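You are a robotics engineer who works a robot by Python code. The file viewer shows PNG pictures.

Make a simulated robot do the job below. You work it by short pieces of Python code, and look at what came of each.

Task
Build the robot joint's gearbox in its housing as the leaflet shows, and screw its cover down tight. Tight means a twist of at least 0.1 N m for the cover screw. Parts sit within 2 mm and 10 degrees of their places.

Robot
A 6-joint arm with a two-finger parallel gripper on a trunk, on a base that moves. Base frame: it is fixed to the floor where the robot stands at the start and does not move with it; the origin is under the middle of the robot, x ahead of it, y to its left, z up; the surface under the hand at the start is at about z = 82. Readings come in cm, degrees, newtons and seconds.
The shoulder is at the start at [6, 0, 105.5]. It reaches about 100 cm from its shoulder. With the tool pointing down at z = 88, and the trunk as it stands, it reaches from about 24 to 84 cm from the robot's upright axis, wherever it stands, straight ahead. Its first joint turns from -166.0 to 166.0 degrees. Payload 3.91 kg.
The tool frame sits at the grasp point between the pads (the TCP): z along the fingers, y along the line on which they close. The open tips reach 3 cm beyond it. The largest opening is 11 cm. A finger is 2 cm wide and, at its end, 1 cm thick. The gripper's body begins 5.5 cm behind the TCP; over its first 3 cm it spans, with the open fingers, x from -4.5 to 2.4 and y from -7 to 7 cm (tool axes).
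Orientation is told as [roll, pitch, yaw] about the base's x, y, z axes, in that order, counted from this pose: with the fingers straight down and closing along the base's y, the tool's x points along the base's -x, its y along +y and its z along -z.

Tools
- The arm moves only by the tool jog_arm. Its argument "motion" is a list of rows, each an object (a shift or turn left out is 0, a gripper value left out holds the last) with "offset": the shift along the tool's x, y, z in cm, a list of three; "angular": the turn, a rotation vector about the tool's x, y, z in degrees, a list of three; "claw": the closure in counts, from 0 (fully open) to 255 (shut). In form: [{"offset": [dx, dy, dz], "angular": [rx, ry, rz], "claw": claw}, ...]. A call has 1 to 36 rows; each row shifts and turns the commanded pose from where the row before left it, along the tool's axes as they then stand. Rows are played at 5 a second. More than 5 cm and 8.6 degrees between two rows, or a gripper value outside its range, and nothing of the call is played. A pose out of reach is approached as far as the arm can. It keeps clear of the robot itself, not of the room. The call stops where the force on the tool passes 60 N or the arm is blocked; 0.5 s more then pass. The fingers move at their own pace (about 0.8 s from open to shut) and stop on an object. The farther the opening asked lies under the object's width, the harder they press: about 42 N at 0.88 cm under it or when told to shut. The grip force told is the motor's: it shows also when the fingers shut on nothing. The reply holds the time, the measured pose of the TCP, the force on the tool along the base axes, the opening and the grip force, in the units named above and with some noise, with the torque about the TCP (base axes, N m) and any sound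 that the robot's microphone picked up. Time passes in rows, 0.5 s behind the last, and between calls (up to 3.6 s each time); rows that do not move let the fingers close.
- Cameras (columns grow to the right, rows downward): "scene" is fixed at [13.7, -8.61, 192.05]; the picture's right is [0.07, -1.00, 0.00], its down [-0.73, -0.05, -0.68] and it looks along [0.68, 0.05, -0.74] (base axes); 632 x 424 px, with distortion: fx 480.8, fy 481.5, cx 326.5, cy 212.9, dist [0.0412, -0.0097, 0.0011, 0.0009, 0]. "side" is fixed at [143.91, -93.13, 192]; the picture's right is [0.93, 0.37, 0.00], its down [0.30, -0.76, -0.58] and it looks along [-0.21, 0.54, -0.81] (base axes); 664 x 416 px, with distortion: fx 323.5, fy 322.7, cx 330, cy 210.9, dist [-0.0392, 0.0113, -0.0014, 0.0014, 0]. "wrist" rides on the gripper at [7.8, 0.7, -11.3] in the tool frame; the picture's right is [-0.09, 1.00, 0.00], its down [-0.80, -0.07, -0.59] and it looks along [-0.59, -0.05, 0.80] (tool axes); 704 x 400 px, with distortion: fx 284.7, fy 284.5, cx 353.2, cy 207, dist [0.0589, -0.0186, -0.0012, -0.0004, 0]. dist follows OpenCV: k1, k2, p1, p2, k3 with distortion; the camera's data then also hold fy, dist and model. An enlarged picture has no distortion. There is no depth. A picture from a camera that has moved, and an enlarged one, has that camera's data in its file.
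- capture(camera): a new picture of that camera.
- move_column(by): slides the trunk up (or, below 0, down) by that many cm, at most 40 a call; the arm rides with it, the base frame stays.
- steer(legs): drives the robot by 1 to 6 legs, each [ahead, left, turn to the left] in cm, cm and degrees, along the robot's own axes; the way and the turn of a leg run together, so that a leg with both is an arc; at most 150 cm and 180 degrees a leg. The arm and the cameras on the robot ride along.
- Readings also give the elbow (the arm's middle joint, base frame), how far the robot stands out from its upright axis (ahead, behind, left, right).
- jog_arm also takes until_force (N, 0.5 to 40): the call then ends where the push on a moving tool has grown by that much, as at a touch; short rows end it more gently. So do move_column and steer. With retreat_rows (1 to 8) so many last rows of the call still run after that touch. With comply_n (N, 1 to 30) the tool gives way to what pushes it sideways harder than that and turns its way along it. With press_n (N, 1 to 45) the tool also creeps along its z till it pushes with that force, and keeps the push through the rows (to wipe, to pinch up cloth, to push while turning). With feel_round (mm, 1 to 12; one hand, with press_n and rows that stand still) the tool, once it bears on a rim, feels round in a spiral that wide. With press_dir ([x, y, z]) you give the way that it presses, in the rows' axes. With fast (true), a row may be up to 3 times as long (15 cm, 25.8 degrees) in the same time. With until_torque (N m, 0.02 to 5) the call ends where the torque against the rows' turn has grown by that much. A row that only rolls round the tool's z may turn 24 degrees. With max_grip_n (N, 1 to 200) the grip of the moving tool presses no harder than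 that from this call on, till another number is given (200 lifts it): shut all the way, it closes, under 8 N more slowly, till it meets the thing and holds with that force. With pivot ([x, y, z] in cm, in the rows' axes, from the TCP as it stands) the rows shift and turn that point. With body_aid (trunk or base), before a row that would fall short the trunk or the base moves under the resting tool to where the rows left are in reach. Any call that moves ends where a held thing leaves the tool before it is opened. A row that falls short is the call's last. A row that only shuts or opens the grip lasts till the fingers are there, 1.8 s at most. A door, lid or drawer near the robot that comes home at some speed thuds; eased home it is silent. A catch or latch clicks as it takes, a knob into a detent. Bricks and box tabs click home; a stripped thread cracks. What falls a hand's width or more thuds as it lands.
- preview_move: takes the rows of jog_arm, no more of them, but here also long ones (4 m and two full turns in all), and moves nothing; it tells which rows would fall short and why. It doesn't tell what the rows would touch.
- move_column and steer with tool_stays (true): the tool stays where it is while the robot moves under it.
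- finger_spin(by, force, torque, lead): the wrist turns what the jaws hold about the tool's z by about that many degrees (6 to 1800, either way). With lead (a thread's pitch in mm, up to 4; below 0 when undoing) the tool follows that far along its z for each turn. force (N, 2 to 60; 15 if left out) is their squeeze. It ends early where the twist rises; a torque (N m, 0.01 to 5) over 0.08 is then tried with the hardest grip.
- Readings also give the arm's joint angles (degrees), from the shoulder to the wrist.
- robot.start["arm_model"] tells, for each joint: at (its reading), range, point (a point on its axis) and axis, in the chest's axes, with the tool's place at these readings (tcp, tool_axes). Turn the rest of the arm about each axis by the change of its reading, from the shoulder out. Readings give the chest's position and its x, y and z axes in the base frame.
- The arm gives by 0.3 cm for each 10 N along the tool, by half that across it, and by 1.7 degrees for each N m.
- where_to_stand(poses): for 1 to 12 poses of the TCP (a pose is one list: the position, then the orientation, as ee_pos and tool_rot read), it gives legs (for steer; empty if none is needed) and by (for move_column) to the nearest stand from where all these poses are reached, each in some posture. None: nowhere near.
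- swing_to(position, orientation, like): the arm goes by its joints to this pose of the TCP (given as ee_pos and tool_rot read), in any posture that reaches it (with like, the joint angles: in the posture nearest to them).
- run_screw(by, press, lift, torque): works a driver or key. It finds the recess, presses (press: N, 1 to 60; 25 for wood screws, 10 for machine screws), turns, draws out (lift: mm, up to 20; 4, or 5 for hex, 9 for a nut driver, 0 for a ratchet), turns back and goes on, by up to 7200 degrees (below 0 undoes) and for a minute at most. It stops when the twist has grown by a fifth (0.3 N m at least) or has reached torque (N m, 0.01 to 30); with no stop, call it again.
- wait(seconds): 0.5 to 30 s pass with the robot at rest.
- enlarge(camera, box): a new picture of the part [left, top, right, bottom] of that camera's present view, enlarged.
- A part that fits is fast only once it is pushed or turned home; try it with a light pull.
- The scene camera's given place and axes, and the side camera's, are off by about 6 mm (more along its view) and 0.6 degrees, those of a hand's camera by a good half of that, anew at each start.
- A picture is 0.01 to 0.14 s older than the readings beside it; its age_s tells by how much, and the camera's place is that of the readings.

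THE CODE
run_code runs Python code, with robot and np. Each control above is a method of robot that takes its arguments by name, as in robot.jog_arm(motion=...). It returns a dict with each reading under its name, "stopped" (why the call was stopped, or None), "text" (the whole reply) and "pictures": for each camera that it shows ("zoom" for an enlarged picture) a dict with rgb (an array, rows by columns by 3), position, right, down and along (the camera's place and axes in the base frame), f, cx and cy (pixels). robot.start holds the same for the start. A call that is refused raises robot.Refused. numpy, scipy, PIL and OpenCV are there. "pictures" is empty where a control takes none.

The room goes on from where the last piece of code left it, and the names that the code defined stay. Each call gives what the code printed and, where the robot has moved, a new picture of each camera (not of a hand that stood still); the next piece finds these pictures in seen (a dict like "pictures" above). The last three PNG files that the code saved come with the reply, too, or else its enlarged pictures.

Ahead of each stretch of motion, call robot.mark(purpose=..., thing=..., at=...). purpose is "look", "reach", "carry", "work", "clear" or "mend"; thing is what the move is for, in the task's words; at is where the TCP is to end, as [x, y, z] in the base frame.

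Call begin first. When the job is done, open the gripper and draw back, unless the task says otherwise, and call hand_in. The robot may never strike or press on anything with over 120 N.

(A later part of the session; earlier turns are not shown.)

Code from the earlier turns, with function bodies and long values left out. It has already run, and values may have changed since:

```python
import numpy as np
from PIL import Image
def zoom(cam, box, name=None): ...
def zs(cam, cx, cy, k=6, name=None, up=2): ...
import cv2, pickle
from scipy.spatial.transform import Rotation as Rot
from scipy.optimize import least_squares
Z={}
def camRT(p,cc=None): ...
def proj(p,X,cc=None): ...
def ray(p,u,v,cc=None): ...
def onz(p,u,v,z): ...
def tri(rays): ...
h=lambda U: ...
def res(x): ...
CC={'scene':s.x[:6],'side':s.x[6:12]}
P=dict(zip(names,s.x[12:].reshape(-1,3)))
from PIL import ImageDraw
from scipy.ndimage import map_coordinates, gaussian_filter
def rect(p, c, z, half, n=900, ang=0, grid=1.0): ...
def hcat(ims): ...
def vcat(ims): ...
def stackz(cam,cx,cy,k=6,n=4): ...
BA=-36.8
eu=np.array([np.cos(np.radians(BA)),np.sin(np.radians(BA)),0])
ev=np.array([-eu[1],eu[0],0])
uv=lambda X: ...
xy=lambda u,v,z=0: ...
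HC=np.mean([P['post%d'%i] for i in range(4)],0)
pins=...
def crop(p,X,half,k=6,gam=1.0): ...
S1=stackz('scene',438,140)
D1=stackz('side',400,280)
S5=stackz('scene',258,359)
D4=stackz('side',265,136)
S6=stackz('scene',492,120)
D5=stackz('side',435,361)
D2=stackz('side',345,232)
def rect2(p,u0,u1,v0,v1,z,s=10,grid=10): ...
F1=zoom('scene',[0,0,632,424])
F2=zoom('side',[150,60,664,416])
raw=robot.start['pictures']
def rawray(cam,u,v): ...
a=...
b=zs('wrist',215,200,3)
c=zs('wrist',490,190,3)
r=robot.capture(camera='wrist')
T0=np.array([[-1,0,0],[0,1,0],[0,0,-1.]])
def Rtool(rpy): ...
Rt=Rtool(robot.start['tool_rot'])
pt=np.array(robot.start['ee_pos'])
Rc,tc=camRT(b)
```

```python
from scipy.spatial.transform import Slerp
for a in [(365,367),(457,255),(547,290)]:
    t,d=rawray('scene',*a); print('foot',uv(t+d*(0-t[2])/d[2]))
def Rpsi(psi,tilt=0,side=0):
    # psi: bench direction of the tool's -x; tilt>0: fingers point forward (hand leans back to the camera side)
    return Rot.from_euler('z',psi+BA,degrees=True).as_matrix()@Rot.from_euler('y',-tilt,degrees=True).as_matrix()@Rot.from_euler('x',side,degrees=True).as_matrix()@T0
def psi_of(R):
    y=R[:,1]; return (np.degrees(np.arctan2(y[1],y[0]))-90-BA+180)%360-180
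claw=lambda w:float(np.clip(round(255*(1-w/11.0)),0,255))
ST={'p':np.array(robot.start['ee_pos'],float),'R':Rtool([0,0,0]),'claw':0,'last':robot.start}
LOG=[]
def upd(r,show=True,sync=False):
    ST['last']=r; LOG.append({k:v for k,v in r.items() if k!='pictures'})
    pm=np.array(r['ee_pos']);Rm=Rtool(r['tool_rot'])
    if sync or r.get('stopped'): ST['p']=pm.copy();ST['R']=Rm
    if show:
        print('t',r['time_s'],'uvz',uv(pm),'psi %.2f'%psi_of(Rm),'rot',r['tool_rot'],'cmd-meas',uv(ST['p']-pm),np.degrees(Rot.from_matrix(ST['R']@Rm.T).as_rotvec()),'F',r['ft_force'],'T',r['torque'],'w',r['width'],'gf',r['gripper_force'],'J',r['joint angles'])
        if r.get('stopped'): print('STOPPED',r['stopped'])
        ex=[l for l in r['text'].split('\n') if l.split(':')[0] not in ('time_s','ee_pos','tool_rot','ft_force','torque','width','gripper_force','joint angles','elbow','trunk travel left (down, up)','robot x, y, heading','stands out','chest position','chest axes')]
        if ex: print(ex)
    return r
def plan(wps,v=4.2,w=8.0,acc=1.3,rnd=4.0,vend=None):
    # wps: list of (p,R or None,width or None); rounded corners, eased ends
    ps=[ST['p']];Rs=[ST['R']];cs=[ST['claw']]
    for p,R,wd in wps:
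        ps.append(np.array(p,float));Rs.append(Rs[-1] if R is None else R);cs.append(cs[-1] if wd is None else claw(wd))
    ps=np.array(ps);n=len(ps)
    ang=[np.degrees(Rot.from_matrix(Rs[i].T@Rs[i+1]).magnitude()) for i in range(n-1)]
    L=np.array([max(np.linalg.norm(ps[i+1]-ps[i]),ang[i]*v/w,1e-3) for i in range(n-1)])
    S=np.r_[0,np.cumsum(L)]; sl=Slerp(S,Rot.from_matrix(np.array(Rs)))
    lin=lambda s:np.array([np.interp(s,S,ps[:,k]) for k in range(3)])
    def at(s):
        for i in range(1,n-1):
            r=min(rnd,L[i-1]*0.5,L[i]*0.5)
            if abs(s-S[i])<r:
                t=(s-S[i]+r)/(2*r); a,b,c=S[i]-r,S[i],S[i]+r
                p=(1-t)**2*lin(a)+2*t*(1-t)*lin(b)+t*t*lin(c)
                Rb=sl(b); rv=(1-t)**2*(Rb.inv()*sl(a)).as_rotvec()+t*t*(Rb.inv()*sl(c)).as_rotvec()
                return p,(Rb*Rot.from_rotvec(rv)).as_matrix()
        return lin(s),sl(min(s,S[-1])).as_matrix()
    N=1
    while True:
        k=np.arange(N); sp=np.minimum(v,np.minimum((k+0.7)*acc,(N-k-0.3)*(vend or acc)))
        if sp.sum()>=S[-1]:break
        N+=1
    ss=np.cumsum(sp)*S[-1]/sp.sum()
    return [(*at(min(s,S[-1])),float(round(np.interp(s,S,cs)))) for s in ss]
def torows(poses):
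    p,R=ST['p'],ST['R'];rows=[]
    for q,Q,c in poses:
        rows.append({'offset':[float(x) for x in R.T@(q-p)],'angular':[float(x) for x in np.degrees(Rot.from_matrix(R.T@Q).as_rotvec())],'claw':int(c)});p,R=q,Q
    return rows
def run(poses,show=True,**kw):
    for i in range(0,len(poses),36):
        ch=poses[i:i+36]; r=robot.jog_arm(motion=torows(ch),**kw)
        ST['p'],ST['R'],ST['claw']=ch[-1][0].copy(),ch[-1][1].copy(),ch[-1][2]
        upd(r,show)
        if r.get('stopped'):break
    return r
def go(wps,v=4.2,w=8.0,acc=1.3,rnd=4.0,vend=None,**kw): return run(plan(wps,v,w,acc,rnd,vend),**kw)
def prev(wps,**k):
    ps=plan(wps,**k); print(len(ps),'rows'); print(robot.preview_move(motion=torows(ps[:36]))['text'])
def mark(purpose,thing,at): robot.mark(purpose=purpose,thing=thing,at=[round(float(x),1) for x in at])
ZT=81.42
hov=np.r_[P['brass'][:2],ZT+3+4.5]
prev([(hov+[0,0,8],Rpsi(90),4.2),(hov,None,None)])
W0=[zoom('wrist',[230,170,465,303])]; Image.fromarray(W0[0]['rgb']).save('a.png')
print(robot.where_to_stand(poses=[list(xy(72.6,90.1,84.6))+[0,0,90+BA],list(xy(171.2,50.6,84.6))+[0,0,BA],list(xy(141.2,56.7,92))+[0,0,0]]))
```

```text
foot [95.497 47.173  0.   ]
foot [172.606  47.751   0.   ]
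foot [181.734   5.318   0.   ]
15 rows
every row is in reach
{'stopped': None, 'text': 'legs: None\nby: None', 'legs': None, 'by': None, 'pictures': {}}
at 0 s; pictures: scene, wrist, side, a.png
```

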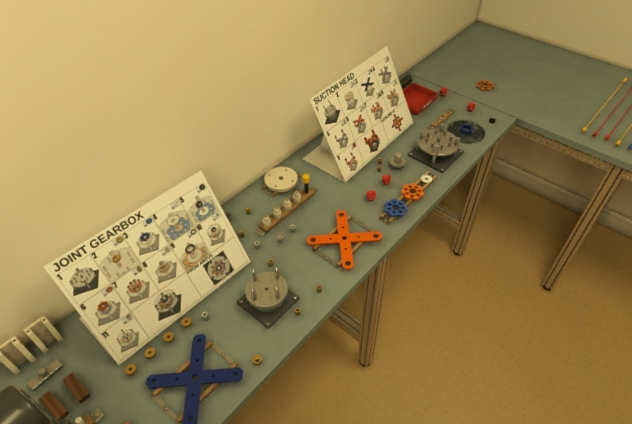

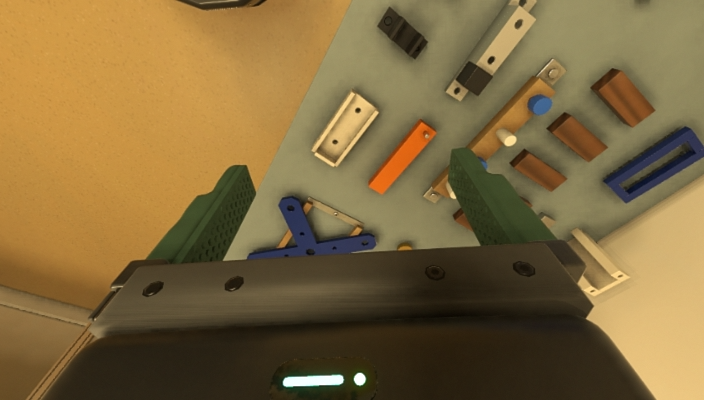

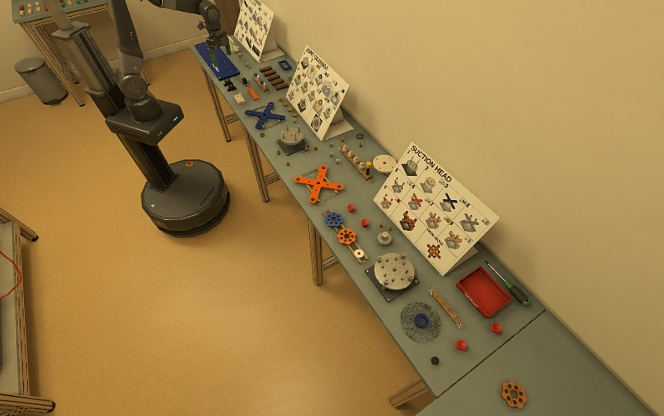

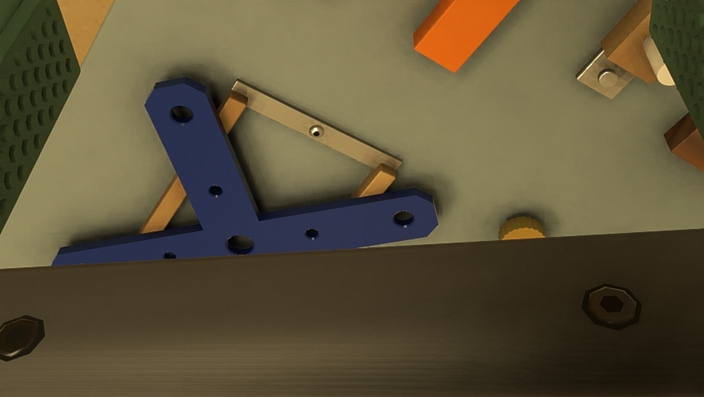

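```python
def wz(X,k=6,n=2):
    # enlarged wrist picture centred on world point X
    p=robot.capture(camera='wrist')['pictures']['wrist']
    u,v=proj(p,X)[0]
    ps=[zs('wrist',u,v,k) for i in range(n)]
    q=dict(ps[0]); q['rgb']=np.mean([a['rgb'] for a in ps],0).round().astype(np.uint8)
    q['ee']=np.array(ST['last']['ee_pos']);q['rot']=np.array(ST['last']['tool_rot']);q['cp']=ST['p'].copy();q['cR']=ST['R'].copy();q['w']=ST['last']['width']
    return q
W0=[wz(xy(33,57,83),3)]
FL0=zs('wrist',243,180,6);FR0=zs('wrist',458,165,6)
mark('reach','brass cam',np.r_[P['brass'][:2],ZT+3.1])
r=go([(hov+[0,0,8],Rpsi(90),4.2),(hov,None,None)])
print(r['pictures'].keys())
W1=wz(P['brass'],6);W1b=wz(P['brass']+[0,0,2],2)
Rt=Rtool(r['tool_rot']);Rc,tc=camRT(W1); print(Rt.T@Rc,Rt.T@(tc-np.array(r['ee_pos'])))
Image.fromarray(W1b['rgb']).save('a.png'); rect(W1,P['brass'],P['brass'][2],2,800,BA,0.5).save('b.png')
```

```text
t 4.1 uvz [46.215 48.736 89.03 ] psi 90.00 rot [0.1, -0.1, 53.2] cmd-meas [-0.022 -0.008 -0.11 ] [-0.14 -0.02 -0.  ] F [0.6, 0.7, 0.1] T [0.0, 0.0, 0.0] w 4.17 gf 0.0 J [-16.8, 56.6, 0.0, 66.1, 0.1, 57.2, -36.5]
["joints allow a turn about the tool's z of: [200.0, -130.0]"]
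dict_keys([])
[[-0.088 -0.803 -0.59 ]
 [ 0.996 -0.07  -0.053]
 [ 0.001 -0.592  0.806]] [  7.893   0.681 -11.303]
at 4 s; pictures: scene, wrist, side, a.png, b.png
```

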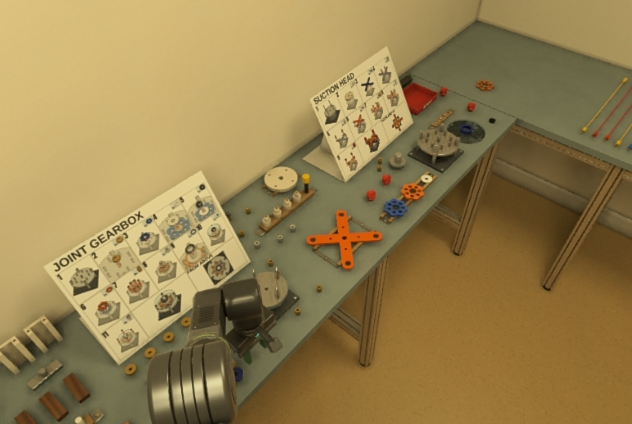

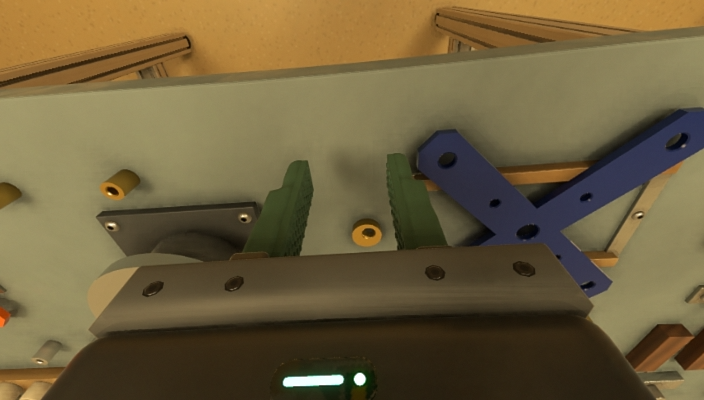

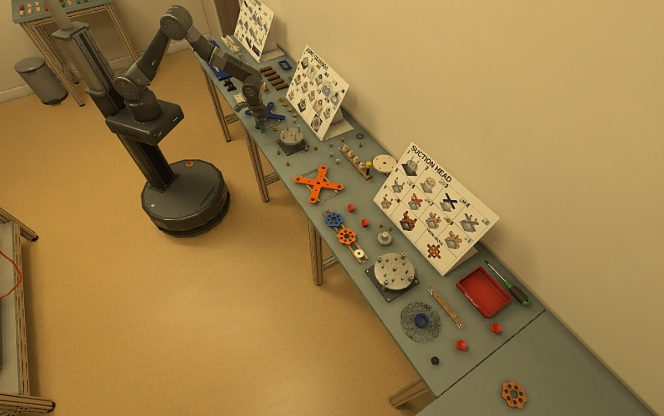

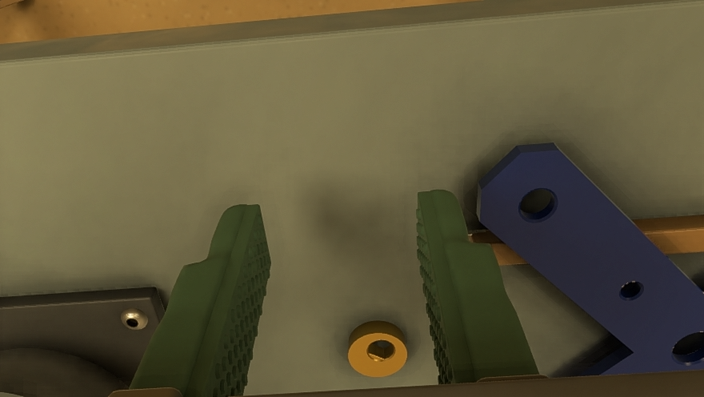

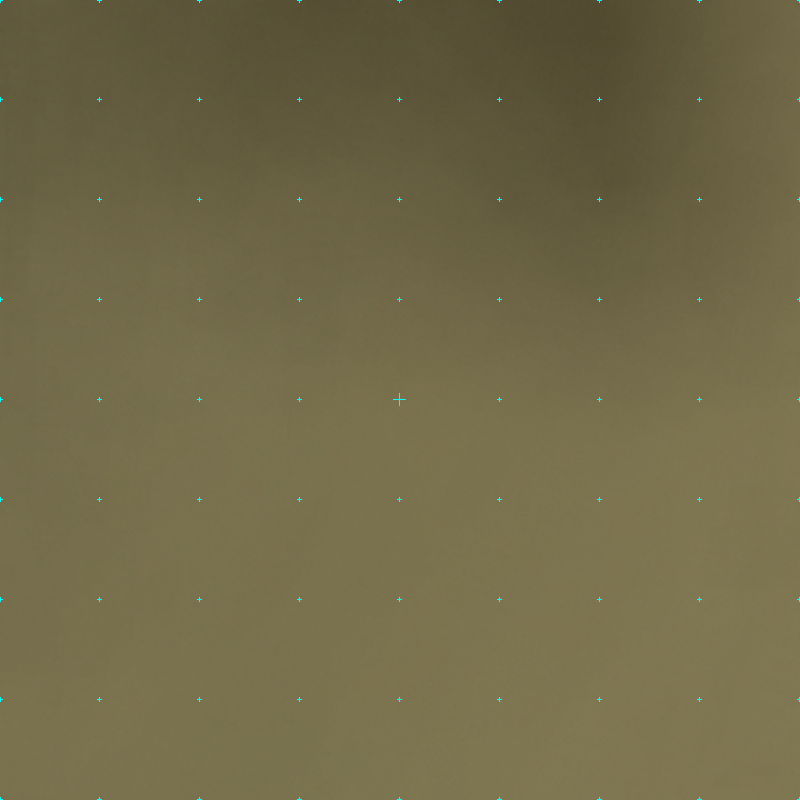

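```python
a=zs('side',270,130,6,'a.png'); b=zs('scene',245,345,6,'b.png'); c=zs('wrist',367,225,6,'c.png')
print(uv(onz(c,352,240,82.29)))
```

```text
[45.785 56.769 82.29 ]
at 4 s; pictures: a.png, b.png, c.png
```

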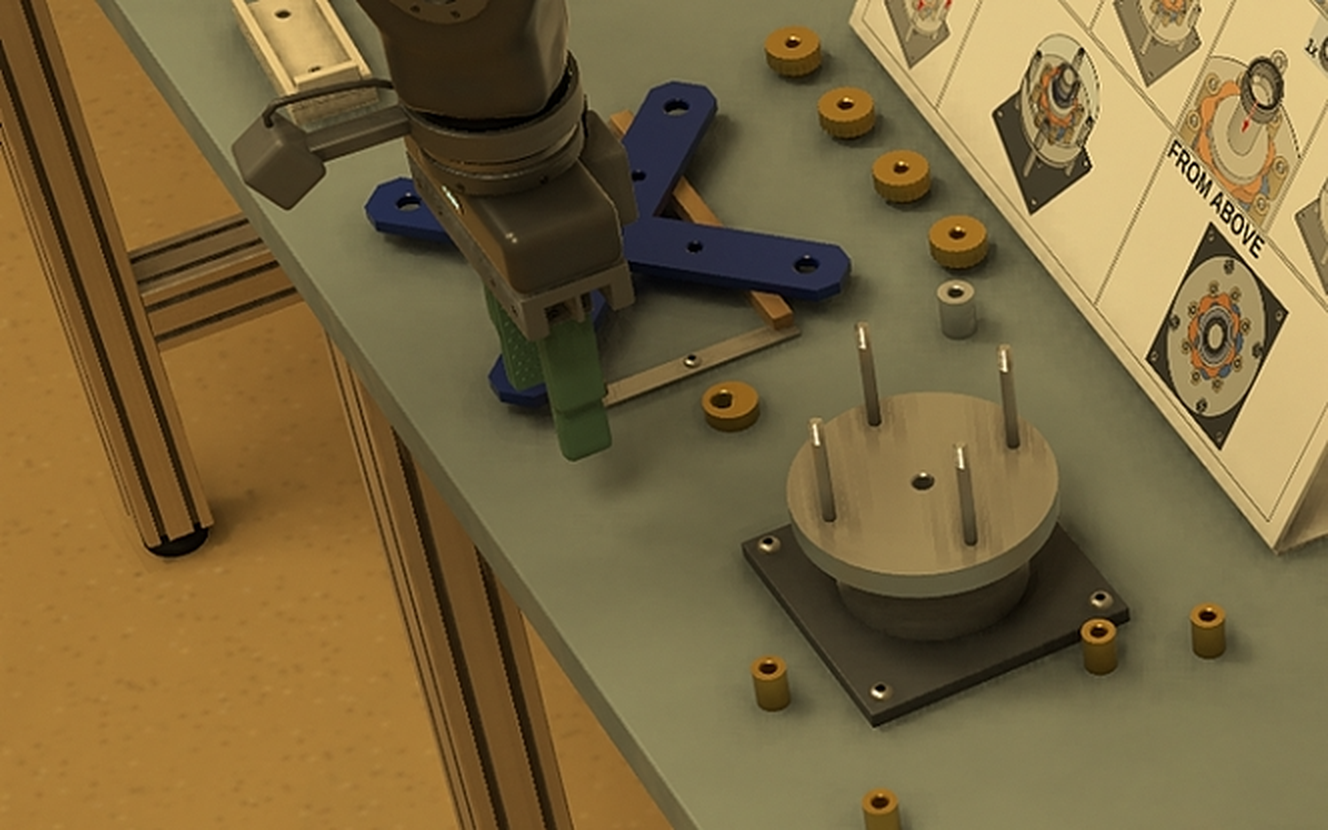

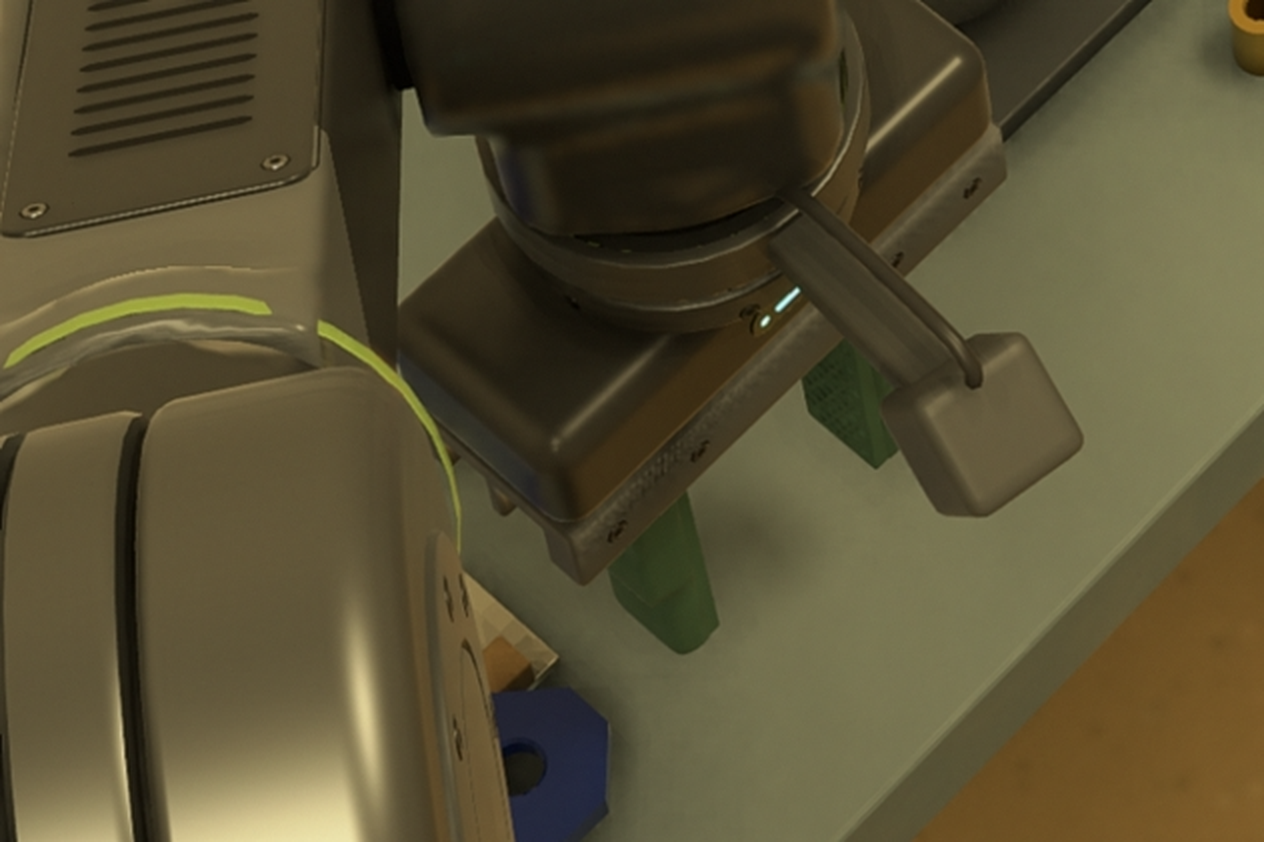

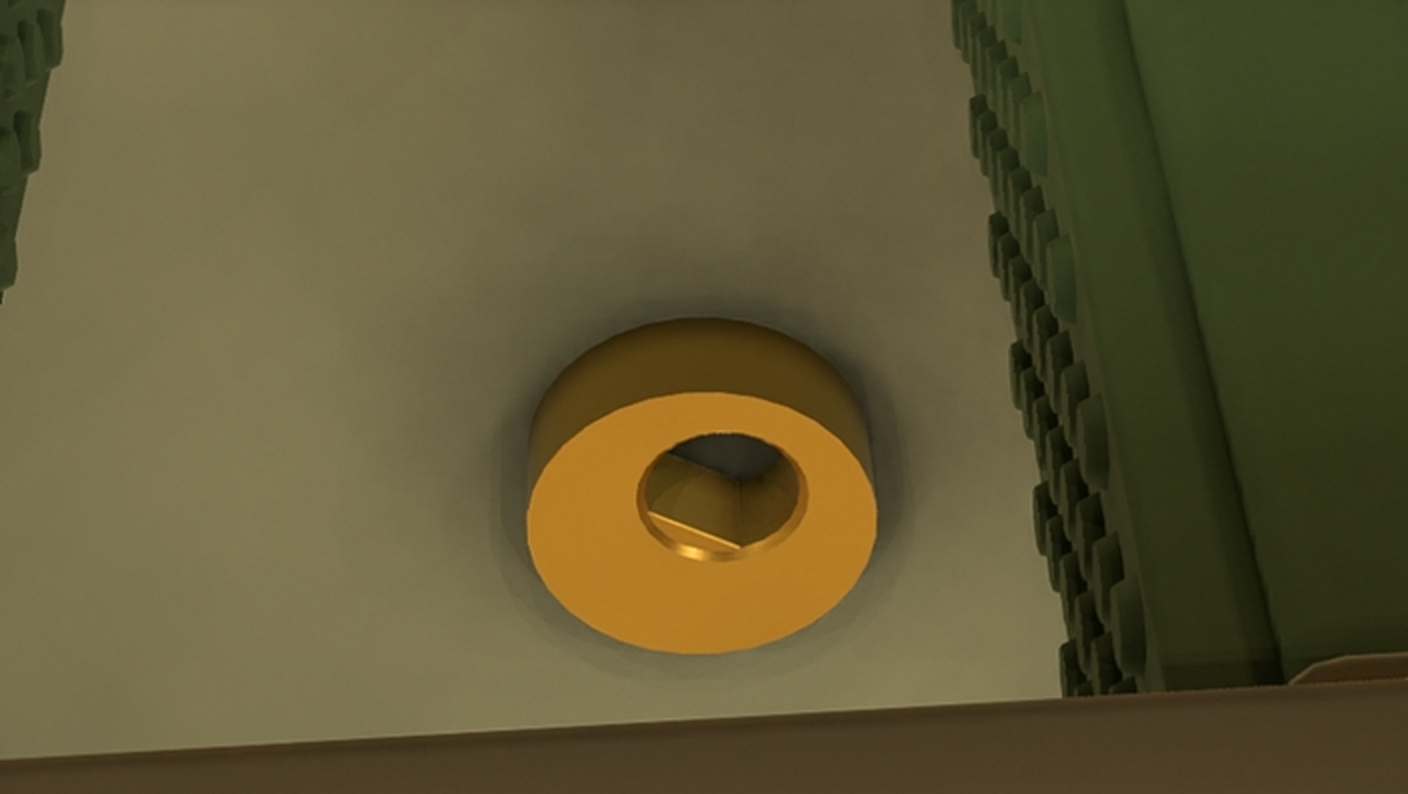

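```python
FM1=zs('wrist',352,175,6)
def up(p,k=2,box=None):
    im=Image.fromarray(p['rgb'])
    if box: im=im.crop(box)
    return im.resize((im.width*k,im.height*k),Image.BICUBIC)
vcat([hcat([up(FL0,2,(200,50,500,350)),up(FR0,2,(200,50,500,350))])]).point(lambda x:255*(x/255)**0.7).save('a.png')
up(FM1).point(lambda x:255*(x/255)**0.7).save('b.png')
def edges(p,C,r,sr=0.15,n=72,arc=None,R=None,sign=0,ch=None,sig=1.0):
    img=p['rgb'].astype(float)
    R=np.eye(3) if R is None else R
    th=np.radians(np.linspace(*(arc or (0,360)),n,endpoint=False)+BA); s=np.linspace(-sr,sr,61)
    D=np.c_[np.cos(th),np.sin(th),0*th]@R.T
    rr=r(np.degrees(th)-BA) if callable(r) else np.full(n,r)
    X=C+D[:,None,:]*(rr[:,None]+s[None,:])[:,:,None]
    q=proj(p,X.reshape(-1,3)).reshape(n,61,2)
    ims=[gaussian_filter(img[...,k],sig) for k in range(3)] if ch is None else [gaussian_filter(img@np.array(ch,float),sig)]
    pr=np.array([map_coordinates(im,[q[...,1],q[...,0]],order=3,mode='nearest') for im in ims])
    g=np.gradient(pr,axis=2)
    g=np.sqrt((g**2).sum(0)) if sign==0 else sign*g.sum(0)
    out=[];wt=[];H,W=img.shape[:2]
    for i in range(n):
        j=np.argmax(g[i])
        if 1<j<59 and 2<q[i,j,0]<W-3 and 2<q[i,j,1]<H-3:
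            a,b,c=g[i,j-1:j+2];f=0.5*(a-c)/(a-2*b+c-1e-9)
            out.append(q[i,j]+f*(q[i,j+1]-q[i,j-1])/2);wt.append(b)
    out=np.array(out);wt=np.array(wt)
    return out[wt>0.25*np.median(wt)]
def back(p,q,z):
    R,t=camRT(p);d=np.c_[(q[:,0]-p['cx'])/p['f'],(q[:,1]-p['cy'])/p['f'],np.ones(len(q))]@R.T
    return t+d*((z-t[2])/d[:,2])[:,None]
def fitc(p,C,r,sr=0.15,fixr=False,it=2,fs=0.01,**k):
    C=np.array(C,float)
    for i in range(it):
        q=edges(p,C,r,sr if i==0 else max(sr/2.5,0.04),**k);X=back(p,q,C[2])
        f=lambda x:np.hypot(X[:,0]-x[0],X[:,1]-x[1])-(r if fixr else x[2])
        s=least_squares(f,[C[0],C[1],r],loss='soft_l1',f_scale=fs);s=least_squares(f,s.x,loss='cauchy',f_scale=fs)
        C[:2]=s.x[:2]
        if not fixr:r=s.x[2]
    e=f(s.x); inl=np.abs(e)<2.5*fs
    return dict(C=C,r=r,q=q[inl],n=int(inl.sum()),rms=float(np.sqrt(np.mean(e[inl]**2))))
def pf(n,f): print(n,uv(f['C']),'r %.3f n %d rms %.4f'%(f['r'],f['n'],f['rms']))
WB=wz(xy(45.79,56.77,82.29),6)
fo=fitc(WB,xy(45.79,56.77,82.25),1.2,0.25,ch=[1,0,-1],sign=-1);pf('outer',fo)
rect(WB,fo['C'],82.25,2,800,BA,0.5).save('c.png')
```

```text
outer [45.819 56.511 82.25 ] r 1.183 n 38 rms 0.0044
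at 4 s; pictures: a.png, b.png, c.png
```

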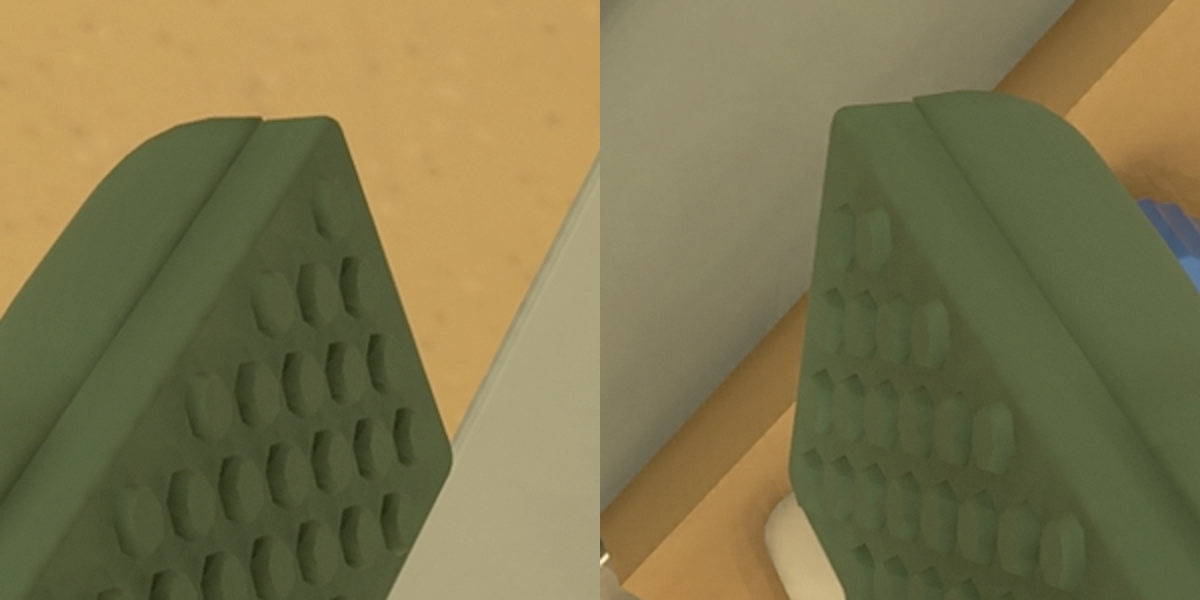

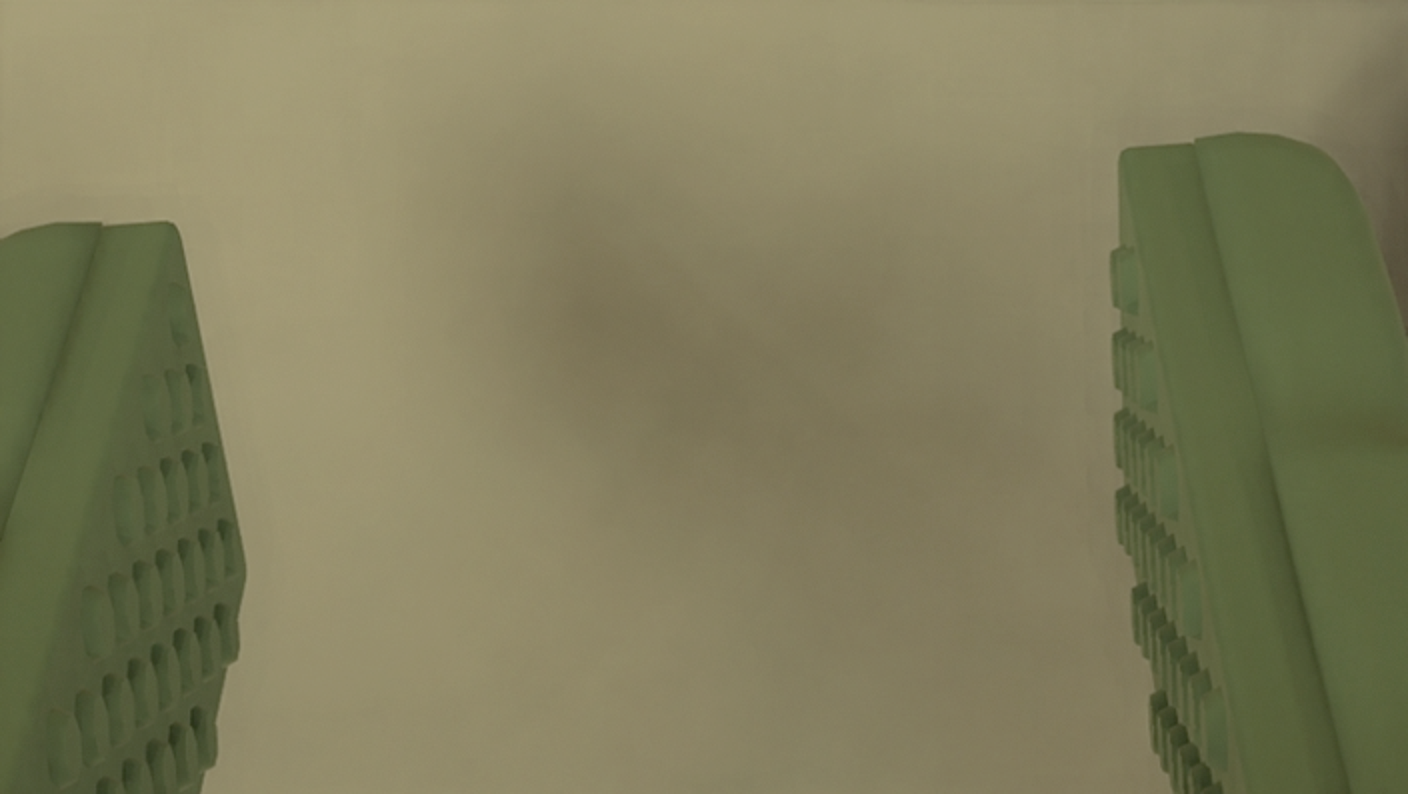

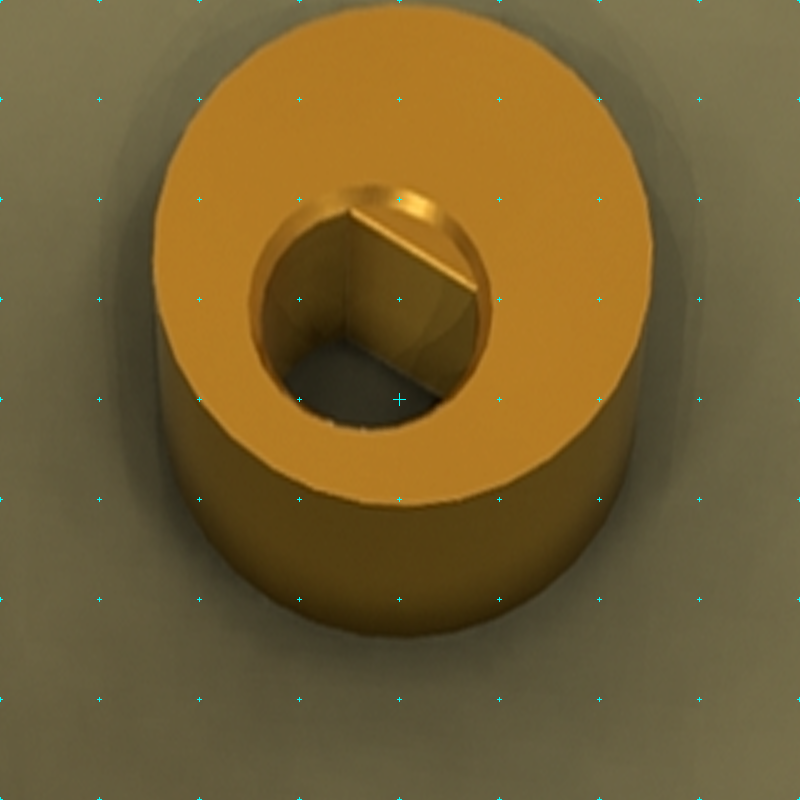

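```python
# nominal mount from readings so far
def mount_from(p,ee,rot):
    R=np.array([p['right'],p['down'],p['along']]).T;U,_,Vt=np.linalg.svd(R);R=U@Vt
    Rt=Rtool(rot);return Rt.T@R,Rt.T@(np.array(p['position'])-ee)
MS=[mount_from(q,q['ee'],q['rot']) for q in (W0[0],WB)]
RM=Rot.from_matrix(np.array([m[0] for m in MS])).mean().as_matrix(); TM=np.array([7.83,0.70,-11.32])
WC=np.zeros(6)   # mount correction in tool axes: shift, turn
def rawRT(p):
    R=np.array([p['right'],p['down'],p['along']]).T;U,_,Vt=np.linalg.svd(R);return U@Vt,np.array(p['position'],float)
def toolpose(p):
    R,t=rawRT(p);Rt=R@RM.T;return Rt,t-Rt@TM
def camRT(p,cc=None):
    if p.get('cam') in ('scene','side'):
        R,t=rawRT(p);c=(cc or CC)[p['cam']]
        return Rot.from_rotvec(np.radians(c[3:])).as_matrix()@R,t+c[:3]
    c=cc['wrist'] if cc and 'wrist' in cc else WC
    Rt,pt=toolpose(p)
    return Rt@Rot.from_rotvec(np.radians(c[3:])).as_matrix()@RM, pt+Rt@(TM+c[:3])
FO=[(FL0,10.99,1,-1,369,108),(FL0,10.99,-1,-1,427.5,281.5),(FR0,10.99,1,1,317,104),(FR0,10.99,-1,1,294,289),(FM1,4.17,1,-1,88.3,110.3),(FM1,4.17,-1,-1,123.3,288.8),(FM1,4.17,1,1,559.8,74.8)]
def fres(c,a,b):
    r=[]
    for p,w,sx,sy,u_,v_ in FO:
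        Rt,pt=toolpose(p); r+=list(proj(p,pt+Rt@np.array([sx*a,sy*(w/2+b),3.0]),{'wrist':c})[0]-[u_,v_])
    return np.array(r)
s=least_squares(lambda x:np.r_[fres(x[:6],x[6],x[7])/1.5,x[:3]/0.35,x[3:6]/0.35],[0,0,0,0,0,0,1,0]); print(s.x,fres(s.x[:6],*s.x[6:]))
WC=s.x[:6]
Rt,pt=toolpose(WB);print('tool',uv(pt))
for z in (82.25,82.5):
    c0=onz(WB,351,261,z); fo=fitc(WB,c0,1.2,0.1);pf('outer',fo)
Sd=stackz('side',275,129)
fs_=fitc(Sd,xy(46.1,56.7,82.27),1.2,0.3,arc=(60,240));pf('side',fs_)
hcat([rect(Sd,fs_['C'],82.27,2,500,BA,0.5),rect(WB,fo['C'],82.5,2,500,BA,0.5)]).save('a.png')
```

```text
[ 0.106  0.27   0.19   0.113  0.119 -0.071  0.972  0.08 ] [-0.657  0.281  0.192  0.279 -0.05  -0.286 -0.532  0.51   0.142  0.438  0.378 -1.03   0.572 -0.24 ]
tool [46.247 48.653 89.   ]
outer [45.604 57.627 82.25 ] r 1.181 n 25 rms 0.0128
outer [45.612 57.401 82.5  ] r 1.157 n 24 rms 0.0145
side [45.992 56.499 82.27 ] r 1.211 n 19 rms 0.0109
at 4 s; pictures: a.png
```

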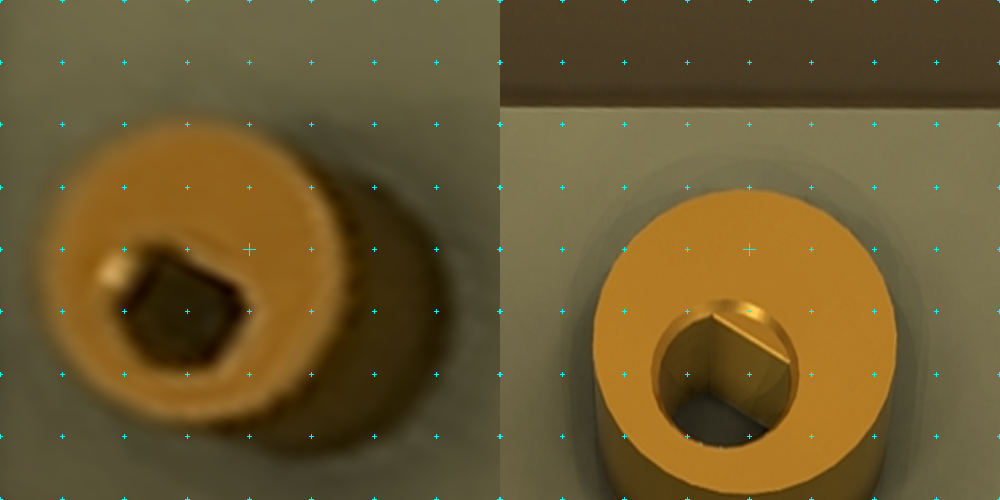

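```python
FEAT=[]  # calibration views
WA=[wz(xy(39,49.5,83),6),wz(xy(33.8,57,83),6),wz(xy(54.8,53.6,82.6),6),wz(xy(62.2,50,83.2),6),WB]
mark('reach','brass cam',xy(45.57,56.6,84.9))
go([(xy(45.57,55.5,88.3),None,3.2),(xy(45.57,56.6,86.3),None,None)],rnd=2)
W2=wz(xy(45.57,56.6,82.6),6); Rt,pt=toolpose(W2); print('tool',uv(pt),'cmd',uv(ST['p']),np.degrees(Rot.from_matrix(Rt@ST['R'].T).as_rotvec()))
Rt,pt=toolpose(WB); print('prev tool',uv(pt),'cmd',uv(WB['cp']),np.degrees(Rot.from_matrix(Rt@WB['cR'].T).as_rotvec()))
fo2=fitc(W2,xy(45.57,56.6,82.6),1.2,0.2);pf('outer',fo2)
fo=fitc(WB,xy(45.57,56.6,82.6),1.2,0.2);pf('outer prev',fo)
rect(W2,fo2['C'],82.6,2,600,BA,0.5).save('a.png')
```

```text
t 5.6 uvz [45.479 56.765 86.27 ] psi 89.90 rot [0.3, 0.3, 53.1] cmd-meas [ 0.091 -0.165  0.03 ] [ 0.06  -0.42   0.101] F [-0.2, -0.3, 0.4] T [-0.03, 0.01, -0.01] w 3.14 gf 0.1 J [-21.3, 65.0, 0.0, 52.6, 0.0, 62.6, -31.9]
["joints allow a turn about the tool's z of: [200.0, -140.0]"]
tool [45.549 56.649 86.462] cmd [45.57 56.6  86.3 ] [ 0.014  0.218 -0.082]
prev tool [46.247 48.653 89.   ] cmd [46.193 48.728 88.92 ] [ 0.052  0.057 -0.063]
outer [45.587 56.653 82.6  ] r 1.218 n 70 rms 0.0024
outer prev [45.57  56.575 82.6  ] r 1.210 n 72 rms 0.0021
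at 6 s; pictures: scene, wrist, side, a.png
```

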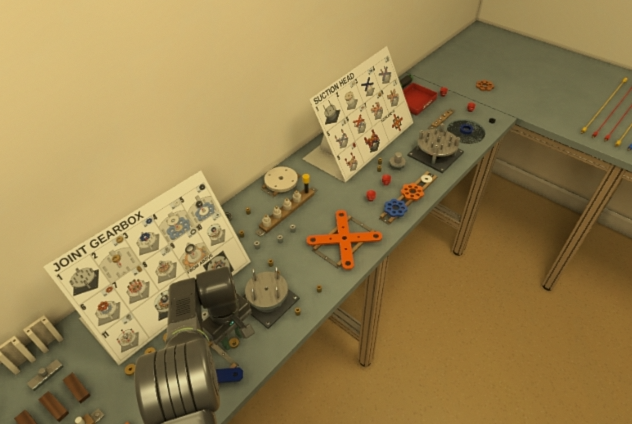

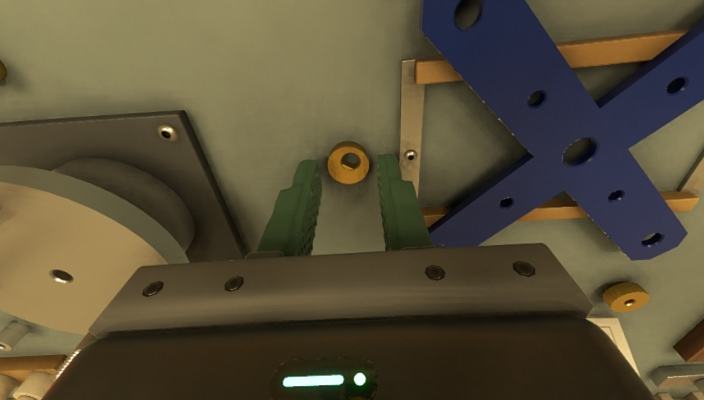

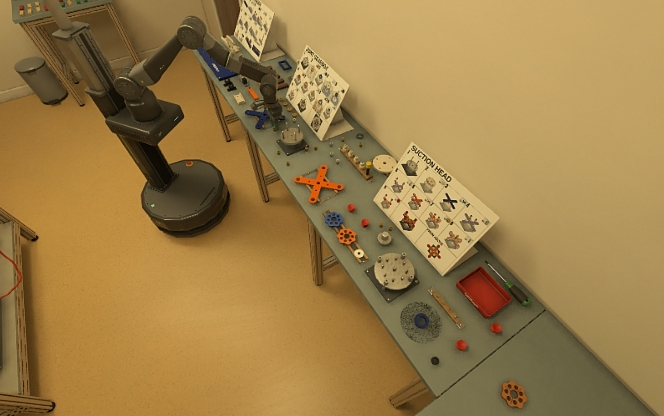

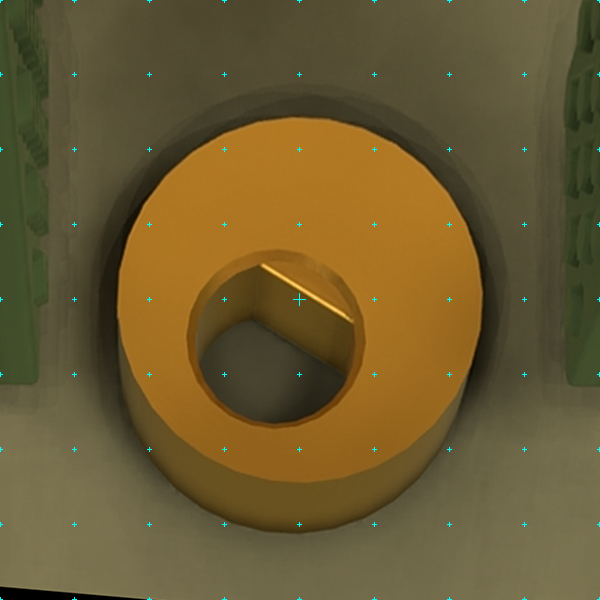

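```python
WA2=[wz(xy(39,49.5,83),6),wz(xy(33.8,57,83),6),wz(xy(54.8,53.6,82.6),6),W2]
for i in range(2):
    r=upd(robot.wait(seconds=0.5))
    q=wz(xy(45.57,56.6,82.6),6);Rt,pt=toolpose(q); print('tool',uv(pt),np.degrees(Rot.from_matrix(Rt@ST['R'].T).as_rotvec()),q['position'],q['cx'],q['cy'])
    f=fitc(q,xy(45.57,56.6,82.6),1.2,0.2);pf('outer',f)
    q2=dict(q)
    for k in ('position','right','down','along'):q2[k]=W2[k]
    f=fitc(q2,xy(45.57,56.6,82.6),1.2,0.2);pf('outer, old pose',f)
```

```text
t 6.1 uvz [45.477 56.751 86.28 ] psi 89.90 rot [0.3, 0.2, 53.1] cmd-meas [ 0.093 -0.151  0.02 ] [-0.02  -0.36   0.101] F [0.2, 0.7, 0.2] T [0.0, 0.02, 0.03] w 3.14 gf 0.0 J [-21.2, 65.0, 0.0, 52.6, 0.1, 62.6, -32.0]
['mean force: [0.07, 0.17, 0.29]']
tool [45.552 56.633 86.466] [ 0.037  0.197 -0.073] [65.18 12.21 97.8 ] 380.0 446.0
outer [45.594 56.671 82.6  ] r 1.217 n 70 rms 0.0024
outer, old pose [45.59  56.682 82.6  ] r 1.216 n 70 rms 0.0025
t 6.6 uvz [45.477 56.751 86.28 ] psi 89.90 rot [0.3, 0.2, 53.1] cmd-meas [ 0.093 -0.151  0.02 ] [-0.02  -0.36   0.101] F [0.7, -0.3, -1.4] T [0.0, -0.01, 0.0] w 3.14 gf 0.1 J [-21.3, 65.0, 0.0, 52.6, 0.1, 62.6, -32.0]
['mean force: [-0.12, -0.39, -0.18]']
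tool [45.552 56.633 86.476] [ 0.035  0.195 -0.068] [65.18 12.21 97.81] 380.0 446.5
outer [45.594 56.675 82.6  ] r 1.218 n 70 rms 0.0024
outer, old pose [45.59  56.682 82.6  ] r 1.216 n 70 rms 0.0024
at 7 s; pictures: scene, wrist, side, 127_zoom.png, 130_zoom.png, 131_zoom.png
```

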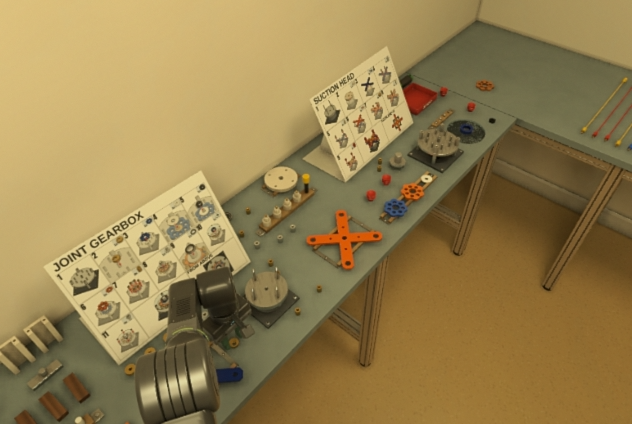

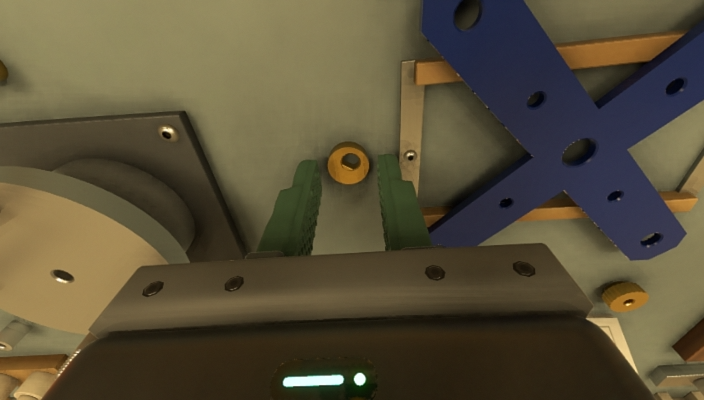

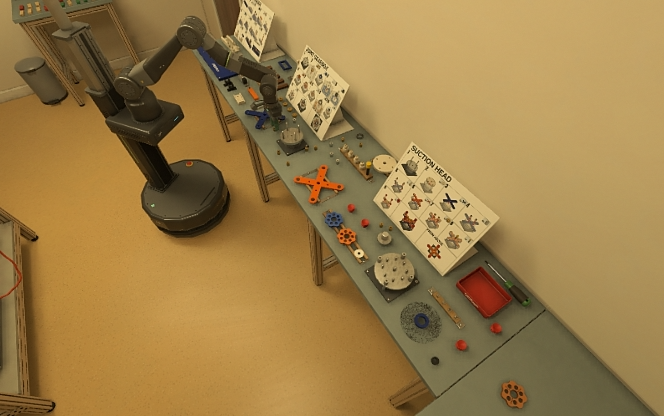

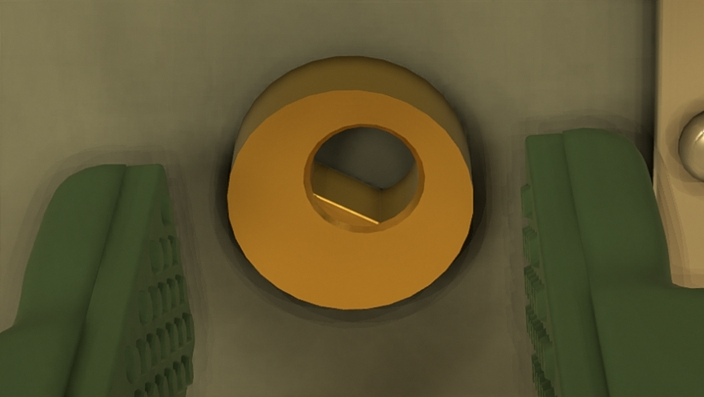

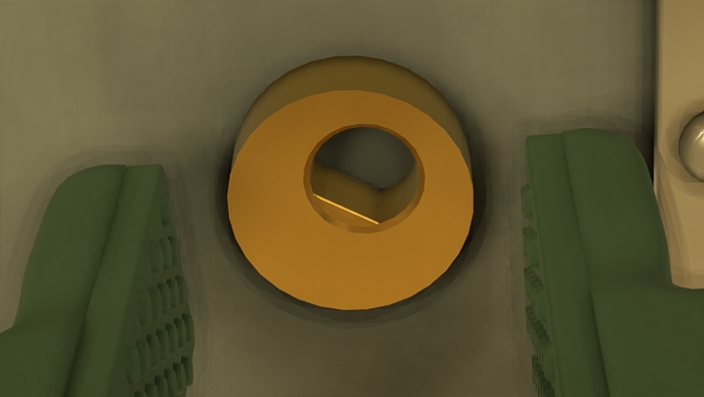

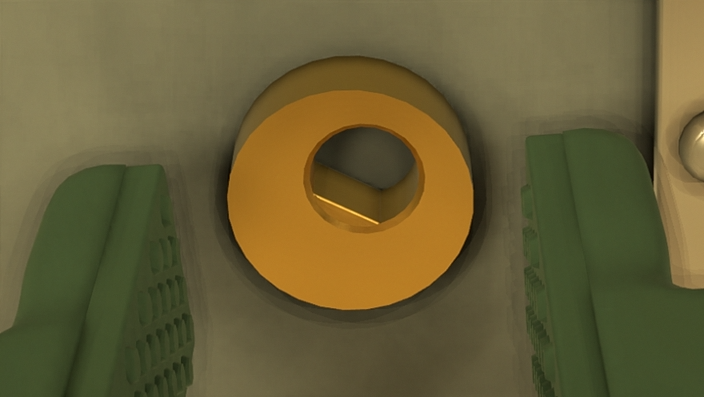

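```python
def blank(): Image.new('RGB',(8,8)).save('z.png')
def tp():
    p=robot.capture(camera='wrist')['pictures']['wrist'];return toolpose(p)
def line(p1,step,claw_=None,p0=None,R=None):
    p0=ST['p'] if p0 is None else p0
    n=max(1,int(np.ceil(np.linalg.norm(p1-p0)/step-1e-6)))
    return [(p0+(p1-p0)*(i+1)/n,ST['R'] if R is None else R,ST['claw'] if claw_ is None else claw_) for i in range(n)]
p0=ST['p'].copy()
pa=np.r_[p0[:2],85.1];pb=np.r_[p0[:2],84.2]
r=run(line(pa,0.4)+line(pb,0.06,p0=pa),until_force=3)
print(r['text'])
Rt,pt=tp();print('tool',uv(pt))
W3=wz(xy(45.57,56.6,82.6),6);f=fitc(W3,xy(45.57,56.6,82.6),1.2,0.2);pf('outer',f)
blank()
```

```text
t 9.1 uvz [45.641 56.498 85.04 ] psi 89.90 rot [0.3, 0.2, 53.1] cmd-meas [0. 0. 0.] [0. 0. 0.] F [-1.2, 1.0, 0.6] T [0.0, -0.06, 0.03] w 3.13 gf 0.1 J [-21.2, 66.1, 0.0, 52.8, 0.1, 61.3, -32.1]
STOPPED stopped in row 10: the force on the tool changed by as much as was asked; the commanded pose now lies on the row's line, as far along as the tool got
["joints allow a turn about the tool's z of: [200.0, -140.0]", "stopped in row 10: the force on the tool changed by as much as was asked; the commanded pose now lies on the row's line, as far along as the tool got"]
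time_s: 9.1
ee_pos: [70.39, 17.9, 85.04]
tool_rot: [0.3, 0.2, 53.1]
ft_force: [-1.2, 1.0, 0.6]
torque: [0.0, -0.06, 0.03]
width: 3.13
gripper_force: 0.1
joint angles: [-21.2, 66.1, 0.0, 52.8, 0.1, 61.3, -32.1]
elbow: [40.49, 13.45, 127.41]
joints allow a turn about the tool's z of: [200.0, -140.0]
trunk travel left (down, up): [-47.0, 7.0]
robot x, y, heading: [-0.14, -0.07, 0.1]
stands out: [76.3, 28.0, 29.1, 28.0]
chest position: [0.23, 0.06, 105.51]
chest axes: [[1.0, 0.0, -0.0019], [0.0, 1.0, -0.0009], [0.0019, 0.0009, 1.0]]
stopped in row 10: the force on the tool changed by as much as was asked; the commanded pose now lies on the row's line, as far along as the tool got
tool [45.432 56.369 85.124]
outer [45.454 56.512 82.6  ] r 1.221 n 60 rms 0.0025
at 9 s; pictures: scene, wrist, side, z.png
```

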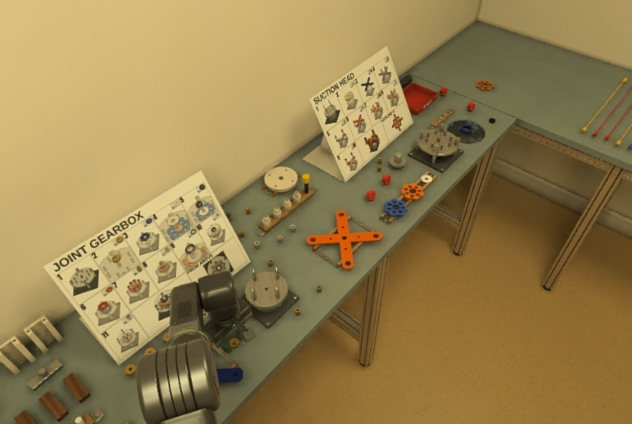

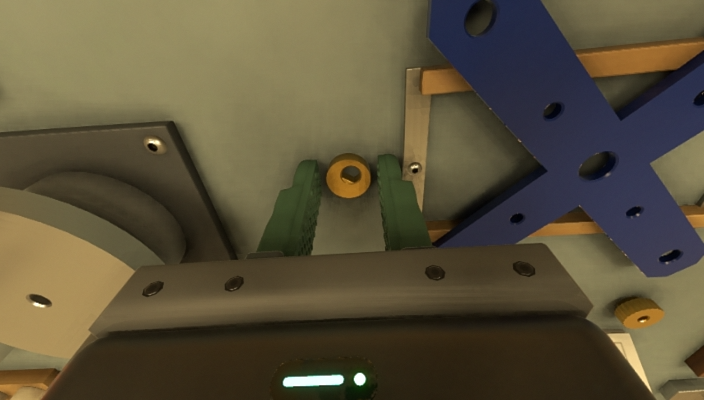

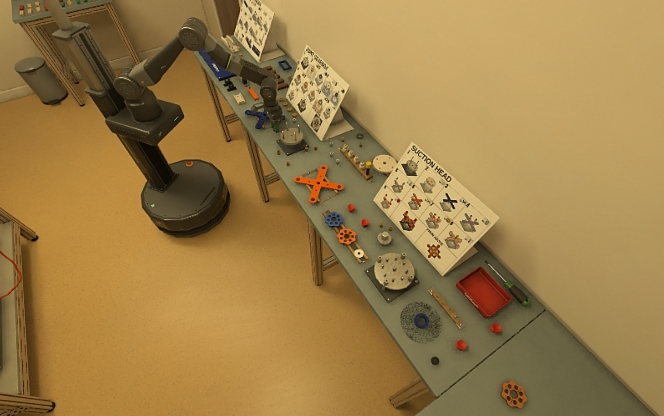

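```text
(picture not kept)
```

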